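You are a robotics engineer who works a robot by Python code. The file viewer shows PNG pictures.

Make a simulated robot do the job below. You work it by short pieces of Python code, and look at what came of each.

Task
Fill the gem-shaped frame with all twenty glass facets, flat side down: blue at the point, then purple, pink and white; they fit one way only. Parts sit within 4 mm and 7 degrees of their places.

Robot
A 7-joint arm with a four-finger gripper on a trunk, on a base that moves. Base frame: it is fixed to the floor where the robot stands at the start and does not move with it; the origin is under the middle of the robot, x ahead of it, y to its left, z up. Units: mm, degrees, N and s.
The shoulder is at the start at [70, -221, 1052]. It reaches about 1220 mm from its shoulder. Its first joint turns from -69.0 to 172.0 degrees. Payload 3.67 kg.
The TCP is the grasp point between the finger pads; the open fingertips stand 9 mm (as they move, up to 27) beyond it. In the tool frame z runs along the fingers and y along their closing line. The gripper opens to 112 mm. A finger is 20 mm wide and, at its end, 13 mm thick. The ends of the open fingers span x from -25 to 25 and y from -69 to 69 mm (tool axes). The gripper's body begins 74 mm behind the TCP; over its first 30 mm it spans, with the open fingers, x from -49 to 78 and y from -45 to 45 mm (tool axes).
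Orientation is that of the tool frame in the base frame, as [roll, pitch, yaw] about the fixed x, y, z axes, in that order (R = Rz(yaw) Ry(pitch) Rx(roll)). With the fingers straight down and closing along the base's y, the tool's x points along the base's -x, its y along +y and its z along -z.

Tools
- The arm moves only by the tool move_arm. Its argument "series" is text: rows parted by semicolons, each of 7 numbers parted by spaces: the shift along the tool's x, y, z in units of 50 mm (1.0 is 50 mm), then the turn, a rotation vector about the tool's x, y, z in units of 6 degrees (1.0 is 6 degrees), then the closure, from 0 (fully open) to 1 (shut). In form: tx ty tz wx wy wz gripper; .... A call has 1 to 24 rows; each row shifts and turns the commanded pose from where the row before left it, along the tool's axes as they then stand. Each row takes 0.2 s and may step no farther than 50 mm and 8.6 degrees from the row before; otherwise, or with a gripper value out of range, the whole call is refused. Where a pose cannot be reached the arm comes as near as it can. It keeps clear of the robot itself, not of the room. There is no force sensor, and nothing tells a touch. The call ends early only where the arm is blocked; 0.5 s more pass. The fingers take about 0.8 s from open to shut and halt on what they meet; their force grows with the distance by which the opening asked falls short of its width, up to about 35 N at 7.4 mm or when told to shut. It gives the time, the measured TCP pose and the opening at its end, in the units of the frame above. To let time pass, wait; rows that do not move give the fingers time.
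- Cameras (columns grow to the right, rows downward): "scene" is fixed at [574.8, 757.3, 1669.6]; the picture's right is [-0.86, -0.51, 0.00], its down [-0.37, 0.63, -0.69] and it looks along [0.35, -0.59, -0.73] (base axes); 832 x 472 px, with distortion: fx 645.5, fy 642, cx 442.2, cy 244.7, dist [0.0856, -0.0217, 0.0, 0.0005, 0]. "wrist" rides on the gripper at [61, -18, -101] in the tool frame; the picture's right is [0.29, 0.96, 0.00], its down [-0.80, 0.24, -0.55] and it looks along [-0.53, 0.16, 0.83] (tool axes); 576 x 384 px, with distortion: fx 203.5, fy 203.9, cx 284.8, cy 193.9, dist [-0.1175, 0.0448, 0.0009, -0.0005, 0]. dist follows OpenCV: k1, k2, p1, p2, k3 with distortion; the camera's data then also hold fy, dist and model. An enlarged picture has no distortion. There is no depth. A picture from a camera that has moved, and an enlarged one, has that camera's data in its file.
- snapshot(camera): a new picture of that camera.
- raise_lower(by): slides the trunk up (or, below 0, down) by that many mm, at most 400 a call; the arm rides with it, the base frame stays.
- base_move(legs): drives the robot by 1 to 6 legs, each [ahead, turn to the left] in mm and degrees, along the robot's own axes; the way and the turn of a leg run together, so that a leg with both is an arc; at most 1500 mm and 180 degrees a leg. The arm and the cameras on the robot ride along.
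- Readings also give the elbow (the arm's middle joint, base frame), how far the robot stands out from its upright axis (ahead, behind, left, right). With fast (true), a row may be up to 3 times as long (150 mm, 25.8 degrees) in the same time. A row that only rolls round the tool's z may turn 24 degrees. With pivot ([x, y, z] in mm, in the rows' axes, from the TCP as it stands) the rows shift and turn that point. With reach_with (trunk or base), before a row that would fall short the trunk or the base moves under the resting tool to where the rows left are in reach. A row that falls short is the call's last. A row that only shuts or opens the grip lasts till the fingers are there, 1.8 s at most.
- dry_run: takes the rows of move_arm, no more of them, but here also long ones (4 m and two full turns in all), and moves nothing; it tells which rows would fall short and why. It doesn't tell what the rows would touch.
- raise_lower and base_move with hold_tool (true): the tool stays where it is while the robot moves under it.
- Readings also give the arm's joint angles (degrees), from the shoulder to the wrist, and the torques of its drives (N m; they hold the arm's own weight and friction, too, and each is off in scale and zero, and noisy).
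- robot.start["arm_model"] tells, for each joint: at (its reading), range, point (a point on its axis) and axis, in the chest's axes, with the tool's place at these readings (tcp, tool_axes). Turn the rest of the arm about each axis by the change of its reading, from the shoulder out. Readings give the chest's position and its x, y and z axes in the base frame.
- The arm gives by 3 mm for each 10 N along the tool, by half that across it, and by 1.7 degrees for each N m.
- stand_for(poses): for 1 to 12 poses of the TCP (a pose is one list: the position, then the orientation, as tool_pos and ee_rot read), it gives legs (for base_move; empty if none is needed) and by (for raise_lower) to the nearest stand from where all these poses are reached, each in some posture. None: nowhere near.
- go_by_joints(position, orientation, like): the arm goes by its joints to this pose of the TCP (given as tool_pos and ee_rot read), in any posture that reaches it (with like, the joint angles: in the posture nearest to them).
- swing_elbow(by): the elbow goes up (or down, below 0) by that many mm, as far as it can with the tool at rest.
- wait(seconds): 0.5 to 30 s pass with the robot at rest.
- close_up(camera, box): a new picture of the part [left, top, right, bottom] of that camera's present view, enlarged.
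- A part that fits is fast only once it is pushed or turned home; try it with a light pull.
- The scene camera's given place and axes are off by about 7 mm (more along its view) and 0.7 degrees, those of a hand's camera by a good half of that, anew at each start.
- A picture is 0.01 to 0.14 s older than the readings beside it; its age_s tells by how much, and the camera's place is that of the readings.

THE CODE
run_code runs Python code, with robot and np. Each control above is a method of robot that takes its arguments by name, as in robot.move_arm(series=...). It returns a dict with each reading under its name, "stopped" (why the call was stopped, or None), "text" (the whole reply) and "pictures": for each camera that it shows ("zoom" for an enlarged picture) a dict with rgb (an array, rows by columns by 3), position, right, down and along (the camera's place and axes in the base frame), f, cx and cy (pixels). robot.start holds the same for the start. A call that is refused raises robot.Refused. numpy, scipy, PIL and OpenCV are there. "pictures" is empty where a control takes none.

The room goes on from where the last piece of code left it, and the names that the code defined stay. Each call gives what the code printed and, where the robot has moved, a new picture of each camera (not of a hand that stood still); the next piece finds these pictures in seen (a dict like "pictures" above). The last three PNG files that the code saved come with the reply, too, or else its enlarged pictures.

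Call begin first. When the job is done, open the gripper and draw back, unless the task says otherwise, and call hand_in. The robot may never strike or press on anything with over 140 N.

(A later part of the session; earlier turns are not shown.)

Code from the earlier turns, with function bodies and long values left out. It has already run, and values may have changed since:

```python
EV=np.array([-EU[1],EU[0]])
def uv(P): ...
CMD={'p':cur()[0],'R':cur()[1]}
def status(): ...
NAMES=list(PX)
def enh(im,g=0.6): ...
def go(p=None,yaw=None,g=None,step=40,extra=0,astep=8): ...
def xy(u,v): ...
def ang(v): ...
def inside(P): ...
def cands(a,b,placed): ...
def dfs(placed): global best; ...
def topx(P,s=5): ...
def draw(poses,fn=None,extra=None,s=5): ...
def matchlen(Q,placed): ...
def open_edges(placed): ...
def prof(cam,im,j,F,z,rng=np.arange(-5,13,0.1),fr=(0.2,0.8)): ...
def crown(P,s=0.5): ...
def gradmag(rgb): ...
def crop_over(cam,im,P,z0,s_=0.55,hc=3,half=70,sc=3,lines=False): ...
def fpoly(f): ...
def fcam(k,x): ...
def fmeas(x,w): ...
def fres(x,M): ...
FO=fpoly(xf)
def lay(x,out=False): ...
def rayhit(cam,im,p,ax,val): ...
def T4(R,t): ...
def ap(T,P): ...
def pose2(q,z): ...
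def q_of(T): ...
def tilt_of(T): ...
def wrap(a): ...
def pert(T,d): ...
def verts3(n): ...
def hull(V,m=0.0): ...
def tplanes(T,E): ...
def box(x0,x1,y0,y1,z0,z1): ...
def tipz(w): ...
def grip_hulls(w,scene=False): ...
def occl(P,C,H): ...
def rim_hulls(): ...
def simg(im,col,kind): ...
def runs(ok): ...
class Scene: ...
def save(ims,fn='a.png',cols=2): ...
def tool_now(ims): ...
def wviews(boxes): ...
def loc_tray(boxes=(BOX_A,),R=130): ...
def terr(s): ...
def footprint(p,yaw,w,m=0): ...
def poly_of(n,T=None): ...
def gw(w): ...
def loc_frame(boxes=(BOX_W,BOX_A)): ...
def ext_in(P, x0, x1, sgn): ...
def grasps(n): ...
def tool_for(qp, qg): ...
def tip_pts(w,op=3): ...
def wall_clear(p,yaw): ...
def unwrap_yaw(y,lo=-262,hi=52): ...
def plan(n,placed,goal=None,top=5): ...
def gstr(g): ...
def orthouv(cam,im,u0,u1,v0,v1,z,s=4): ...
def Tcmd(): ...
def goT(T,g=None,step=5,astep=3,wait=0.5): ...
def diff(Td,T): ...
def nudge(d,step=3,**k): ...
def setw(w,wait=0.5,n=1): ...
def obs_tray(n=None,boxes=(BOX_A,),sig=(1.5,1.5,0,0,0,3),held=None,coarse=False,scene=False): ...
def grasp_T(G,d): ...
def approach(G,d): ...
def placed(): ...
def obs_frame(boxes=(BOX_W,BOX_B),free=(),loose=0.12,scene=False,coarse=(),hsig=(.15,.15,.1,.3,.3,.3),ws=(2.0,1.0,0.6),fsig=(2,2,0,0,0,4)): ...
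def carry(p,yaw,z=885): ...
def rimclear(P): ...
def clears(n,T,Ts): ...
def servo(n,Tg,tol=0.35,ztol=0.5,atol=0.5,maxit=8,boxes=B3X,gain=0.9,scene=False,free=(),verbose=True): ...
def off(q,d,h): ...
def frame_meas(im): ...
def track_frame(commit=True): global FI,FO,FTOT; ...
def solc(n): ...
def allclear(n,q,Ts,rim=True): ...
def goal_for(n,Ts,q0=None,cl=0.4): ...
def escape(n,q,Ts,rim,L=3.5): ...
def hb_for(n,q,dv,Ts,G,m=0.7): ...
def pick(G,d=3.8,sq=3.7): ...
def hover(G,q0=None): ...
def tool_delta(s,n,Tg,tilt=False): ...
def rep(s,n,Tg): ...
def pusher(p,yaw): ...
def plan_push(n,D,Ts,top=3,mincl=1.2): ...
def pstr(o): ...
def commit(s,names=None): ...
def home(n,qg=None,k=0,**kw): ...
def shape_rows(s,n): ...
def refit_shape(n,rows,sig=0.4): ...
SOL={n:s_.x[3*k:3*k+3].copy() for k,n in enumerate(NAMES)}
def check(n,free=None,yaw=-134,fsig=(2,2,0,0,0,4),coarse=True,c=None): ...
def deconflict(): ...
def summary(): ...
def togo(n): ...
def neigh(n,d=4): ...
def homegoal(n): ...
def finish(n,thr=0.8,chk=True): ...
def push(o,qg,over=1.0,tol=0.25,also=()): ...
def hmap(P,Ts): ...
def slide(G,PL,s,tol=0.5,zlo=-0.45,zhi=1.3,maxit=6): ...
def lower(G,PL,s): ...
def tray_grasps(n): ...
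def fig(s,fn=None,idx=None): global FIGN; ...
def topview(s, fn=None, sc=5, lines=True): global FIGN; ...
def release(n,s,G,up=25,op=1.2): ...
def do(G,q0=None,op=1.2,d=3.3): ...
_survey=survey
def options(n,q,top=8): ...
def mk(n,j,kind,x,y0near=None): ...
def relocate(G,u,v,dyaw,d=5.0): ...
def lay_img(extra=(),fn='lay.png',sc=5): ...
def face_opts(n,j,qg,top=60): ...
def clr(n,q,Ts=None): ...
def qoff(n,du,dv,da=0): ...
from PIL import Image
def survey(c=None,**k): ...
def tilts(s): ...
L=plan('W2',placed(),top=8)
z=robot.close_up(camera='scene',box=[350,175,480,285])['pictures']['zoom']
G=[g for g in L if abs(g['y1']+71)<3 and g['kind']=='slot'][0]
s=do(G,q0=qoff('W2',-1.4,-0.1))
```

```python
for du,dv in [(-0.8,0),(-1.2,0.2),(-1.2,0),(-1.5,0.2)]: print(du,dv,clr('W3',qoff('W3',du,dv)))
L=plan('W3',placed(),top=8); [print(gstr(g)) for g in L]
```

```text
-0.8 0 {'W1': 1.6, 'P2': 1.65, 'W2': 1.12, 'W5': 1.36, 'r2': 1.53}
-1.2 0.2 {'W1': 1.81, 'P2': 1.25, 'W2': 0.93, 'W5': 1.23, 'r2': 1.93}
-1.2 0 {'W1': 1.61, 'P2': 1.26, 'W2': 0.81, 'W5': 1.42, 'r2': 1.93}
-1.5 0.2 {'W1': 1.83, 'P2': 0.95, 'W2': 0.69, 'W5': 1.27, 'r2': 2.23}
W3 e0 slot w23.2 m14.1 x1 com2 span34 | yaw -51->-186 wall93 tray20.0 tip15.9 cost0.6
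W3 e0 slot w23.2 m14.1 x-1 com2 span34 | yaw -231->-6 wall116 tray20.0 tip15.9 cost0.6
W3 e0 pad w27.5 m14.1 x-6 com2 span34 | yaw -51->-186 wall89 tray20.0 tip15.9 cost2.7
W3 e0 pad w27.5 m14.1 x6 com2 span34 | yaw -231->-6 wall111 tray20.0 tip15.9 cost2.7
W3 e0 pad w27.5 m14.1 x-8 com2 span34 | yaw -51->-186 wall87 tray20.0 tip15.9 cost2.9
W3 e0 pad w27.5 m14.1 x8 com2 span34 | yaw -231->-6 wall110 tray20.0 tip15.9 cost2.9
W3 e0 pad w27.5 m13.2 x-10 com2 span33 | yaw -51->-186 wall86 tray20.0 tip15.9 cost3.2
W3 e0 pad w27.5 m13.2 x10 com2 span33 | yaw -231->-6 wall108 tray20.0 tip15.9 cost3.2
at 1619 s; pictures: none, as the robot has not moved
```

```python
G=L[1]; n='W3'; print(gstr(G)); s=pick(G,3.3); s,PL=hover(G,qoff('W3',-1.15,0.2)); s=lower(G,PL,s); s=slide(G,PL,s); save([s.show(2,1.25)],'w3a.png')
```

```text
W3 e0 slot w23.2 m14.1 x-1 com2 span34 | yaw -231->-6 wall116 tray20.0 tip15.9 cost0.6
frame shift [-0.19  0.21  0.03] 27
seen W3 (14, 14, 14) [-0.01  0.03 -0.06]
 above [-0.18 -0.06 -9.13 -0.11  0.23 -0.31]
gripped w 23.0 plan 23.2 shift [ 0.5  -0.03  0.   -0.   -0.02  0.12] depth 3.4 (24, 24, 24)
lifted [ 0.    0.04  0.02 -0.48 -0.1  -0.07] (24, 24, 24) 23.0
goal off nominal uv [-1.15  0.2 ] 0.0 {'W1': 1.81, 'P2': 1.3, 'W2': 0.97, 'W5': 1.22, 'r2': 1.88} hb 9.4 escape uv [ 3.48 -0.34] 1.08
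t 1656.8 pos [1076.9, 110.2, 864.7] rot [-179.6, 0.1, 174.0] w 23.0 q [138.5, 32.0, 10.8, 93.7, 138.8, 52.2, -130.1] elb uvz [ 439. -655.] 1361.0 err [3.74 1.85 0.46] [-0.41 -0.06  0.66]
  e [-3.58 -2.42 -3.82  0.19 -0.09 -0.77] h 20.8 {'W1': 0.42, 'W5': 1.35, 'r2': -6.1} 28 (24, 24, 28)
  e [-0.25 -0.58 -0.34  0.04 -0.13 -0.27] h 17.3 {'W1': 1.58, 'W5': 0.76, 'r2': -2.29} 28 (26, 26, 28)
  e uv [-0.12  0.06] [ 0.53  0.23 -0.08 -0.17] h 9.7 {'W1': 1.3, 'W5': 1.1, 'r2': -1.78} 30 (28, 28, 28)
  e uv [-1.23 -0.41] [-0.06  0.09 -0.27 -0.2 ] h 9.5 {'W1': 2.19, 'P2': 2.41, 'W2': 2.25, 'W5': 0.67, 'r2': 0.57} 30 (26, 26, 28)
  e uv [-0.65 -0.52] [ 0.34  0.14 -0.31  0.25] h 9.1 {'W1': 2.29, 'P2': 1.83, 'W2': 1.72, 'W5': 0.77, 'r2': 1.22} 28 (26, 26, 28)
  e uv [0.25 0.23] [-0.59  0.14 -0.31 -0.18] h 10.0 {'W1': 1.61, 'P2': 1.01, 'W2': 0.68, 'W5': 1.45, 'r2': 2.07} 26 (26, 26, 28)
at 1665 s; pictures: scene, wrist, w3a.png
```

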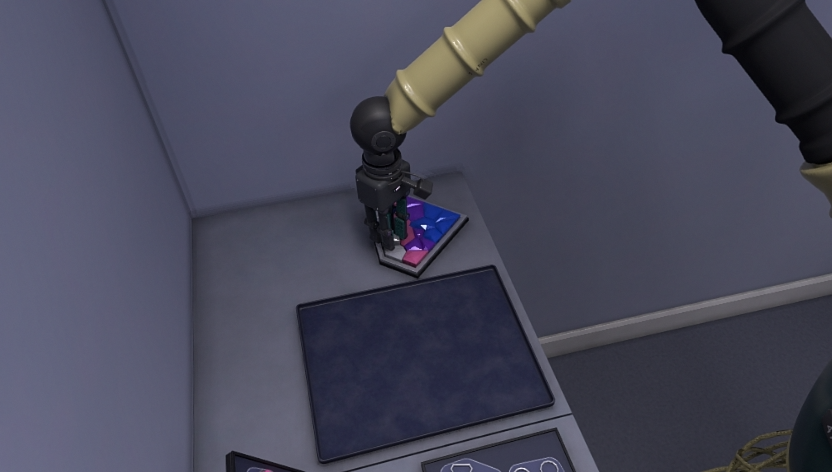

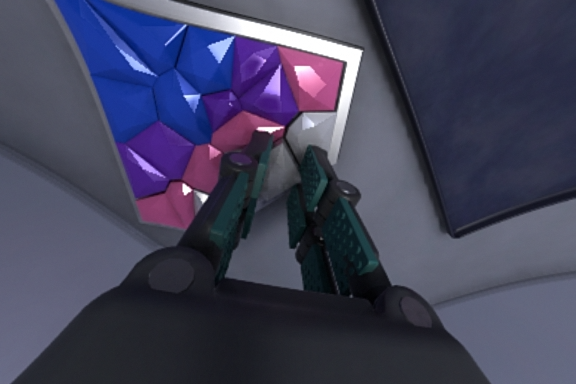

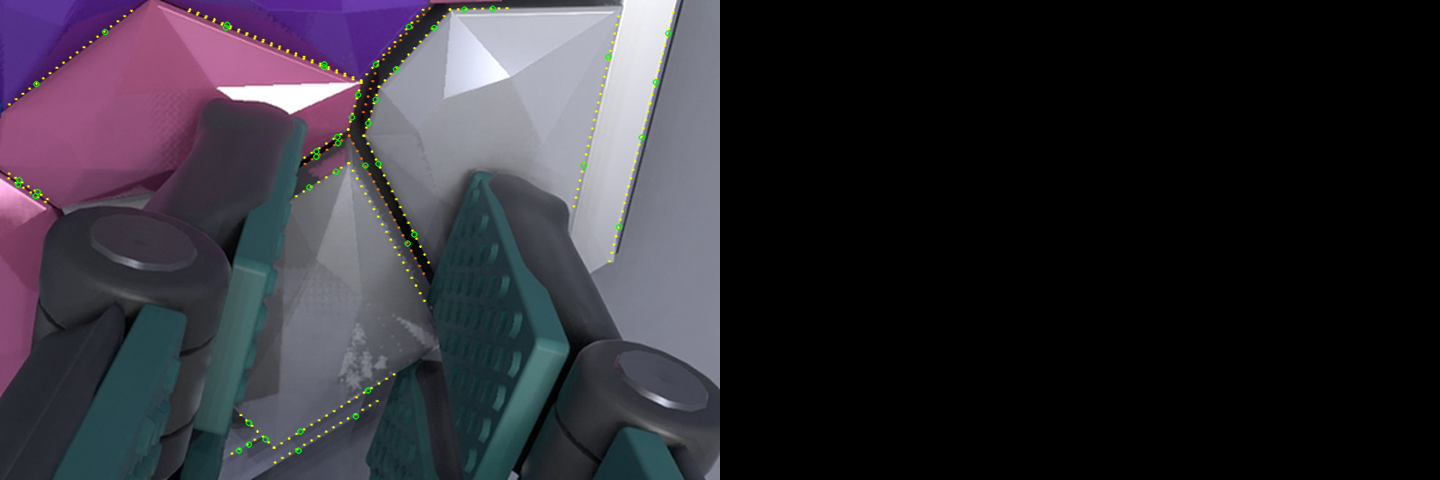

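```python
release('W3',s,G,op=1.2); s=survey(z=930,rng=(6,9),coarse=('W3',)+neigh('W3')); topview(s)
s2=survey(z=930,fsig=(2,2,2,4,4,4),do_commit=False); tilts(s2)
z=robot.close_up(camera='scene',box=[350,175,480,285])['pictures']['zoom']; Image.fromarray(z['rgb']).save('sc_d.png')
```

```text
opened to 24.1 from 23.0
frame shift [ 0.17 -0.15  0.02] 33
fit {'W1': '39/42', 'B1': '34/38', 'B2': '22/32', 'B3': '24/40', 'U1': '45/56', 'P1': '59/68', 'P2': '64/66', 'B4': '71/80', 'U2': '38/54', 'U3': '51/62', 'W2': '37/40', 'B5': '42/48', 'W3': '38/42', 'U4': '46/60', 'W4': '54/58', 'W5': '47/56', 'P3': '24/38', 'P4': '40/40', 'U5': '40/50', 'P5': '89/104'} cam [1.1  0.44 0.8 ]
B3 -0.7 0.1 0.1° | B2 -1.3 -0.0 -0.1° | B1 -1.5 0.3 -0.0° | B5 -1.0 0.1 0.1° | B4 -1.4 0.5 0.8° | U2 -0.9 -0.4 0.2° | U1 -1.6 0.7 0.2° | U3 -2.1 0.5 -0.2° | U4 -1.1 -0.3 0.5° | U5 -1.6 -0.4 0.1° | P3 -0.3 -0.4 -0.1° | P4 -1.6 -0.6 0.1° | P1 -0.5 -1.0 -0.0° | P5 -2.2 -0.2 0.8° | P2 -1.7 0.0 0.5° | W4 -1.0 -1.0 -0.1° | W5 -0.3 0.9 -0.6° | W2 -2.0 0.5 0.6° | W1 0.6 -1.2 -0.5° | W3 -1.5 -0.3 -0.3°
frame shift [-0.01  0.01  0.01] 34
fit {'W1': '39/42', 'B1': '36/40', 'B2': '26/32', 'B3': '25/40', 'U1': '48/54', 'P1': '56/76', 'P2': '65/66', 'B4': '72/80', 'U2': '49/56', 'U3': '32/42', 'W2': '37/40', 'B5': '42/48', 'W3': '39/42', 'U4': '44/60', 'W4': '54/58', 'W5': '43/50', 'P3': '22/32', 'P4': '40/40', 'U5': '45/58', 'P5': '76/84'} cam [1.41 0.93 0.63]
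W1 h -0.0 t 2.1 | B1 h -0.4 t 1.7 | B2 h 0.1 t 2.3 | B3 h -0.8 t 2.1 | U1 h -0.5 t 3.2 | P1 h -0.3 t 0.4 | P2 h -0.2 t 1.3 | B4 h -0.4 t 0.5 | U2 h -0.4 t 7.9 | U3 h 0.0 t 2.4 | W2 h -0.1 t 0.6 | B5 h -0.2 t 0.2 | W3 h 0.0 t 0.5 | U4 h -0.2 t 2.3 | W4 h -0.2 t 0.5 | W5 h 0.0 t 0.8 | P3 h -0.4 t 0.2 | P4 h -0.1 t 1.3 | U5 h -0.4 t 1.7 | P5 h -0.4 t 1.6 |
at 1679 s; pictures: scene, wrist, f048.png, sc_d.png
```

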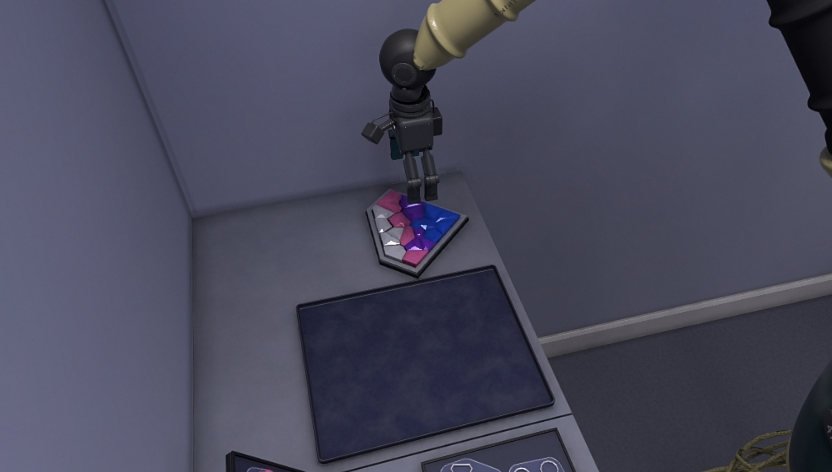

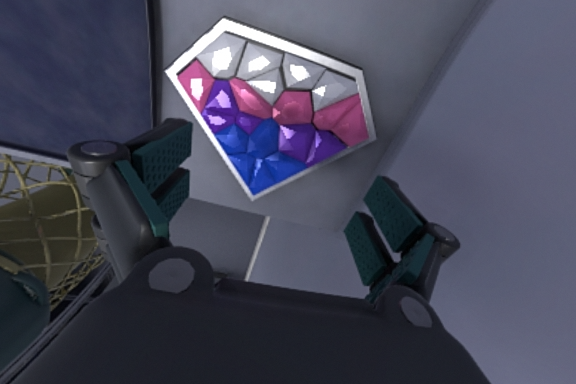

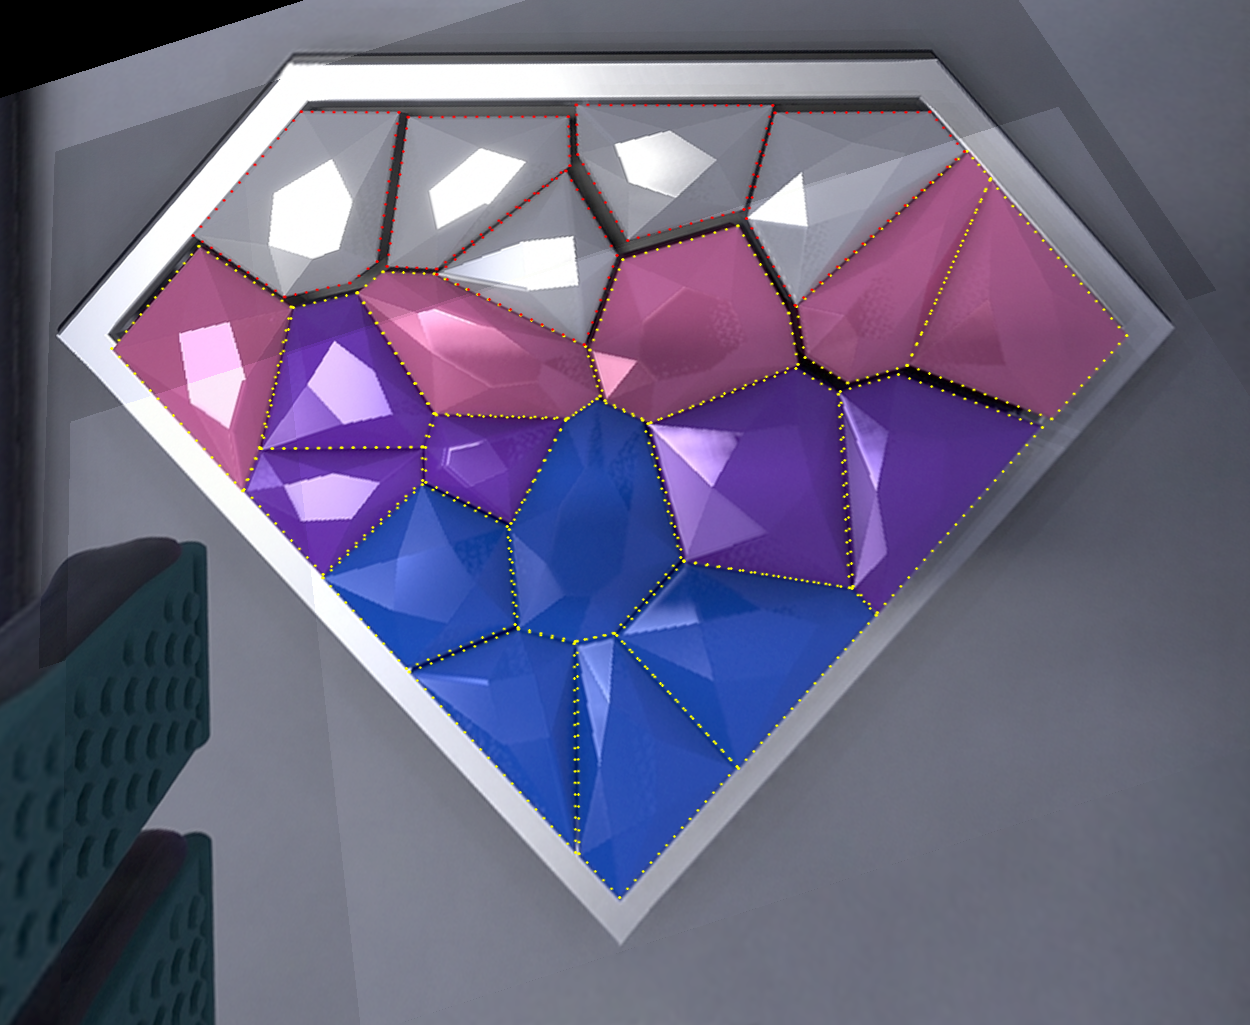

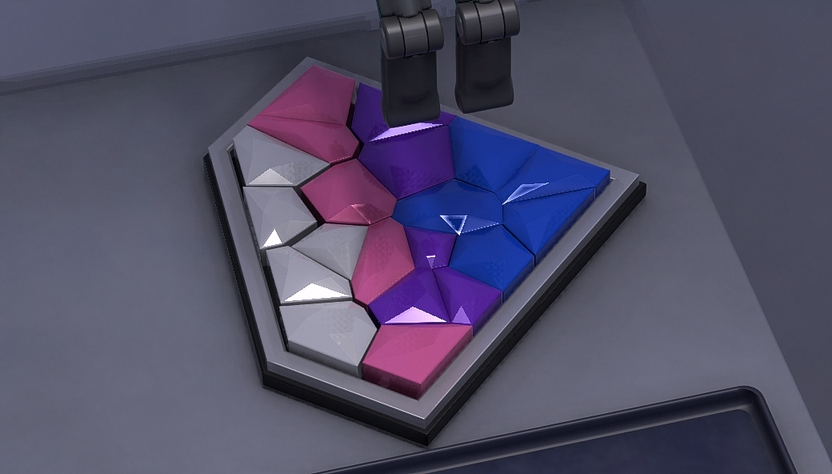

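```python
for yw,c in [(-60,FO.mean(0)+15*EV),(-200,FO.mean(0)+15*EV)]:
    print('wall',wall_clear(c,yw))
    s2=_survey(c,yaw=yw,z=915,fsig=(2,2,2,4,4,4),do_commit=False,show=False); tilts(s2)
    print({n:(uv((T[:2,3]-SOL[n][:2])[None])[0].round(1).tolist(),round(float(wrap(q_of(T)[2]-SOL[n][2])),1)) for n,T in s2.Ts.items() if n in NAMES})
z=robot.close_up(camera='scene',box=[385,215,465,280])['pictures']['zoom']; Image.fromarray(enh(z['rgb'],0.8)).save('sc_e.png')
```

```text
wall 100.65964210308402
frame shift [ 0.07 -0.06 -0.04] 36
fit {'W1': '67/98', 'B1': '60/60', 'B2': '47/52', 'B3': '60/68', 'U1': '35/40', 'P1': '49/54', 'P2': '92/96', 'B4': '92/102', 'U2': '48/56', 'U3': '48/52', 'W2': '59/62', 'B5': '58/60', 'W3': '69/70', 'U4': '54/60', 'W4': '40/42', 'W5': '62/62', 'P3': '28/36', 'P4': '26/28', 'U5': '52/56', 'P5': '84/88'} cam [ 0.72 -0.08  0.67]
W1 h -0.1 t 1.9 | B1 h -0.4 t 1.2 | B2 h -0.7 t 3.0 | B3 h -0.6 t 2.0 | U1 h -0.3 t 2.2 | P1 h 0.3 t 1.7 | P2 h -0.4 t 1.7 | B4 h -0.4 t 0.7 | U2 h -0.2 t 5.5 | U3 h -0.2 t 1.4 | W2 h 0.1 t 0.8 | B5 h -0.4 t 1.2 | W3 h 0.2 t 0.5 | U4 h -1.2 t 6.6 | W4 h 0.1 t 0.7 | W5 h 0.5 t 1.3 | P3 h -1.4 t 2.9 | P4 h 0.2 t 1.4 | U5 h -0.6 t 2.7 | P5 h 0.1 t 0.3 | 
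{'W1': ([0.1, -1.2], -0.8), 'B1': ([-1.4, 0.4], -0.1), 'B2': ([-1.3, -0.5], 0.3), 'B3': ([-1.3, 0.3], 0.9), 'U1': ([-1.5, 1.2], 0.9), 'P1': ([-0.3, -0.7], 0.3), 'P2': ([-2.1, 0.1], 0.3), 'B4': ([-1.5, 0.4], 1.1), 'U2': ([-0.4, -0.1], -0.0), 'U3': ([-2.0, 0.7], 0.0), 'W2': ([-2.1, 0.6], 0.6), 'B5': ([-1.4, 0.1], 0.5), 'W3': ([-1.5, -0.4], -0.3), 'U4': ([-1.5, 1.0], 0.3), 'W4': ([-1.1, -0.8], -0.3), 'W5': ([-0.3, 1.2], -0.8), 'P3': ([-0.0, -1.4], -0.4), 'P4': ([-2.0, -0.4], -0.1), 'U5': ([-1.4, -0.6], 0.1), 'P5': ([-2.3, 0.1], 1.0)}
wall 66.67795885416581
frame shift [-0.02 -0.    0.01] 26
fit {'W1': '51/52', 'B1': '50/52', 'B2': '24/32', 'B3': '25/38', 'U1': '54/66', 'P1': '39/42', 'P2': '92/96', 'B4': '82/90', 'U2': '24/38', 'U3': '65/74', 'W2': '60/62', 'B5': '34/40', 'W3': '66/68', 'U4': '40/52', 'W4': '38/60', 'W5': '53/62', 'P3': '12/20', 'P4': '36/38', 'U5': '34/38', 'P5': '92/96'} cam [0.76 0.26 1.47]
W1 h 0.5 t 0.8 | B1 h 0.1 t 1.1 | B2 h -0.1 t 2.7 | B3 h -0.4 t 1.9 | U1 h 0.4 t 1.9 | P1 h 0.2 t 4.4 | P2 h -0.0 t 2.3 | B4 h 0.0 t 0.6 | U2 h -0.0 t 2.4 | U3 h 0.0 t 1.5 | W2 h 0.3 t 0.6 | B5 h 0.1 t 0.2 | W3 h 0.6 t 0.8 | U4 h -0.5 t 4.0 | W4 h -0.7 t 3.8 | W5 h 0.2 t 1.1 | P3 h 0.1 t 1.0 | P4 h 0.1 t 2.0 | U5 h -0.1 t 2.0 | P5 h 0.8 t 1.2 | 
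{'W1': ([0.4, -1.0], -0.4), 'B1': ([-1.4, 0.6], -0.2), 'B2': ([-1.1, -0.2], 0.6), 'B3': ([-1.0, 0.5], 0.5), 'U1': ([-1.3, 1.4], 0.7), 'P1': ([-0.3, -0.1], -0.7), 'P2': ([-1.2, 0.1], 0.3), 'B4': ([-1.4, 0.6], 1.0), 'U2': ([-1.1, -0.4], 0.1), 'U3': ([-2.1, 0.8], 0.1), 'W2': ([-2.0, 0.7], 0.6), 'B5': ([-1.1, 0.3], 0.3), 'W3': ([-1.6, -0.2], -0.0), 'U4': ([-1.4, -0.6], 1.3), 'W4': ([-1.3, -1.7], -0.0), 'W5': ([-0.4, 0.8], -0.6), 'P3': ([-0.7, -2.3], -0.4), 'P4': ([-1.7, -0.9], -0.1), 'U5': ([-1.5, -0.4], 0.1), 'P5': ([-2.0, 0.0], 0.9)}
at 1692 s; pictures: scene, wrist, sc_e.png
```

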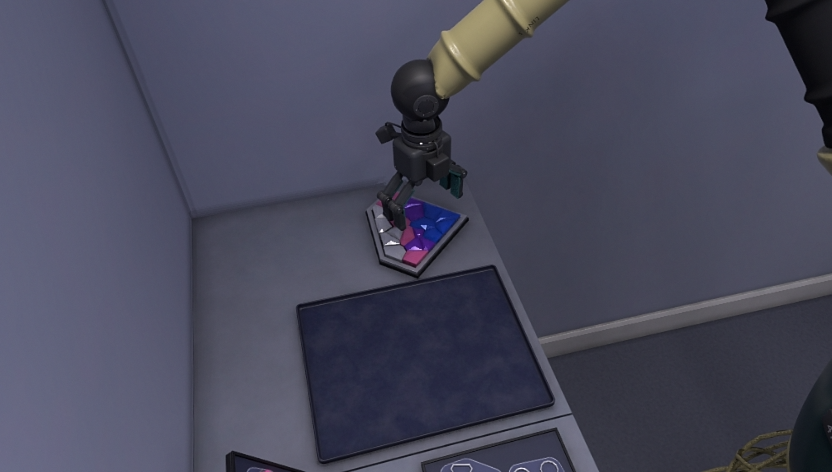

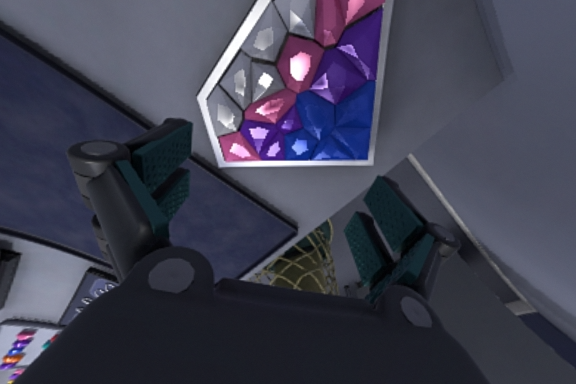

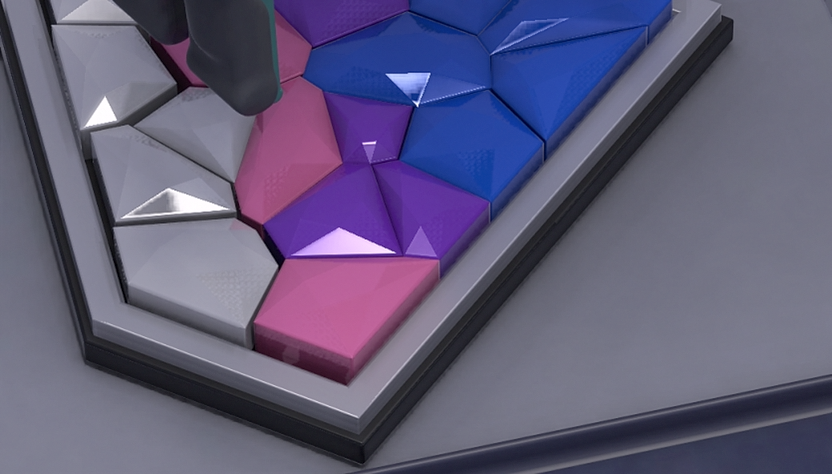

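```python
go([*CMD['p'][:2],990],None,0,step=15); go([*xy(720,-560),1010],-134,0,step=20); status() if callable(status) else None
robot.wait(seconds=2)
z=robot.close_up(camera='scene',box=[350,175,480,285])['pictures']['zoom']; Image.fromarray(enh(z['rgb'],0.8)).save('sc_final.png')
```

```text
t 1695.3 pos [907.7, 123.2, 1010.9] rot [179.5, 0.2, 46.8] w 111.7 q [157.7, 40.4, 20.4, 113.9, 129.7, 65.6, 16.8] elb uvz [ 292. -672.] 1414.8 err [3.87 0.39 0.9 ] [-0.49 -0.22  0.8 ]
at 1697 s; pictures: scene, wrist, sc_final.png
```

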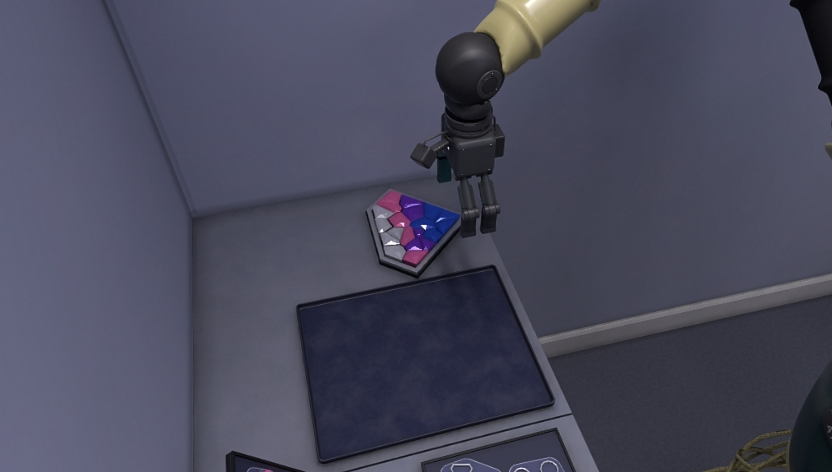

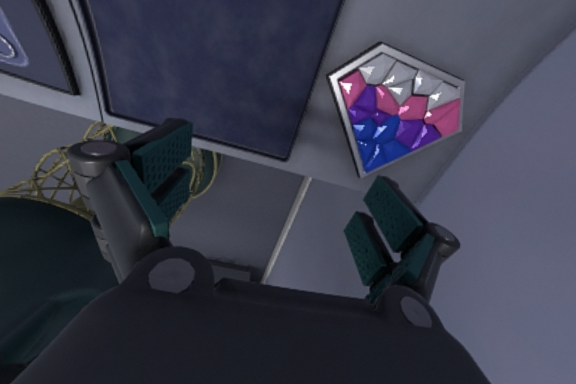

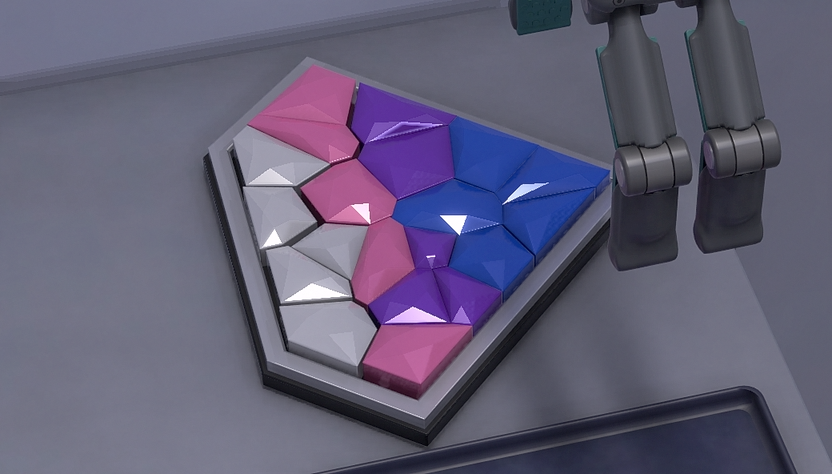

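Request:
hand_in()

```text
Handed in.
```

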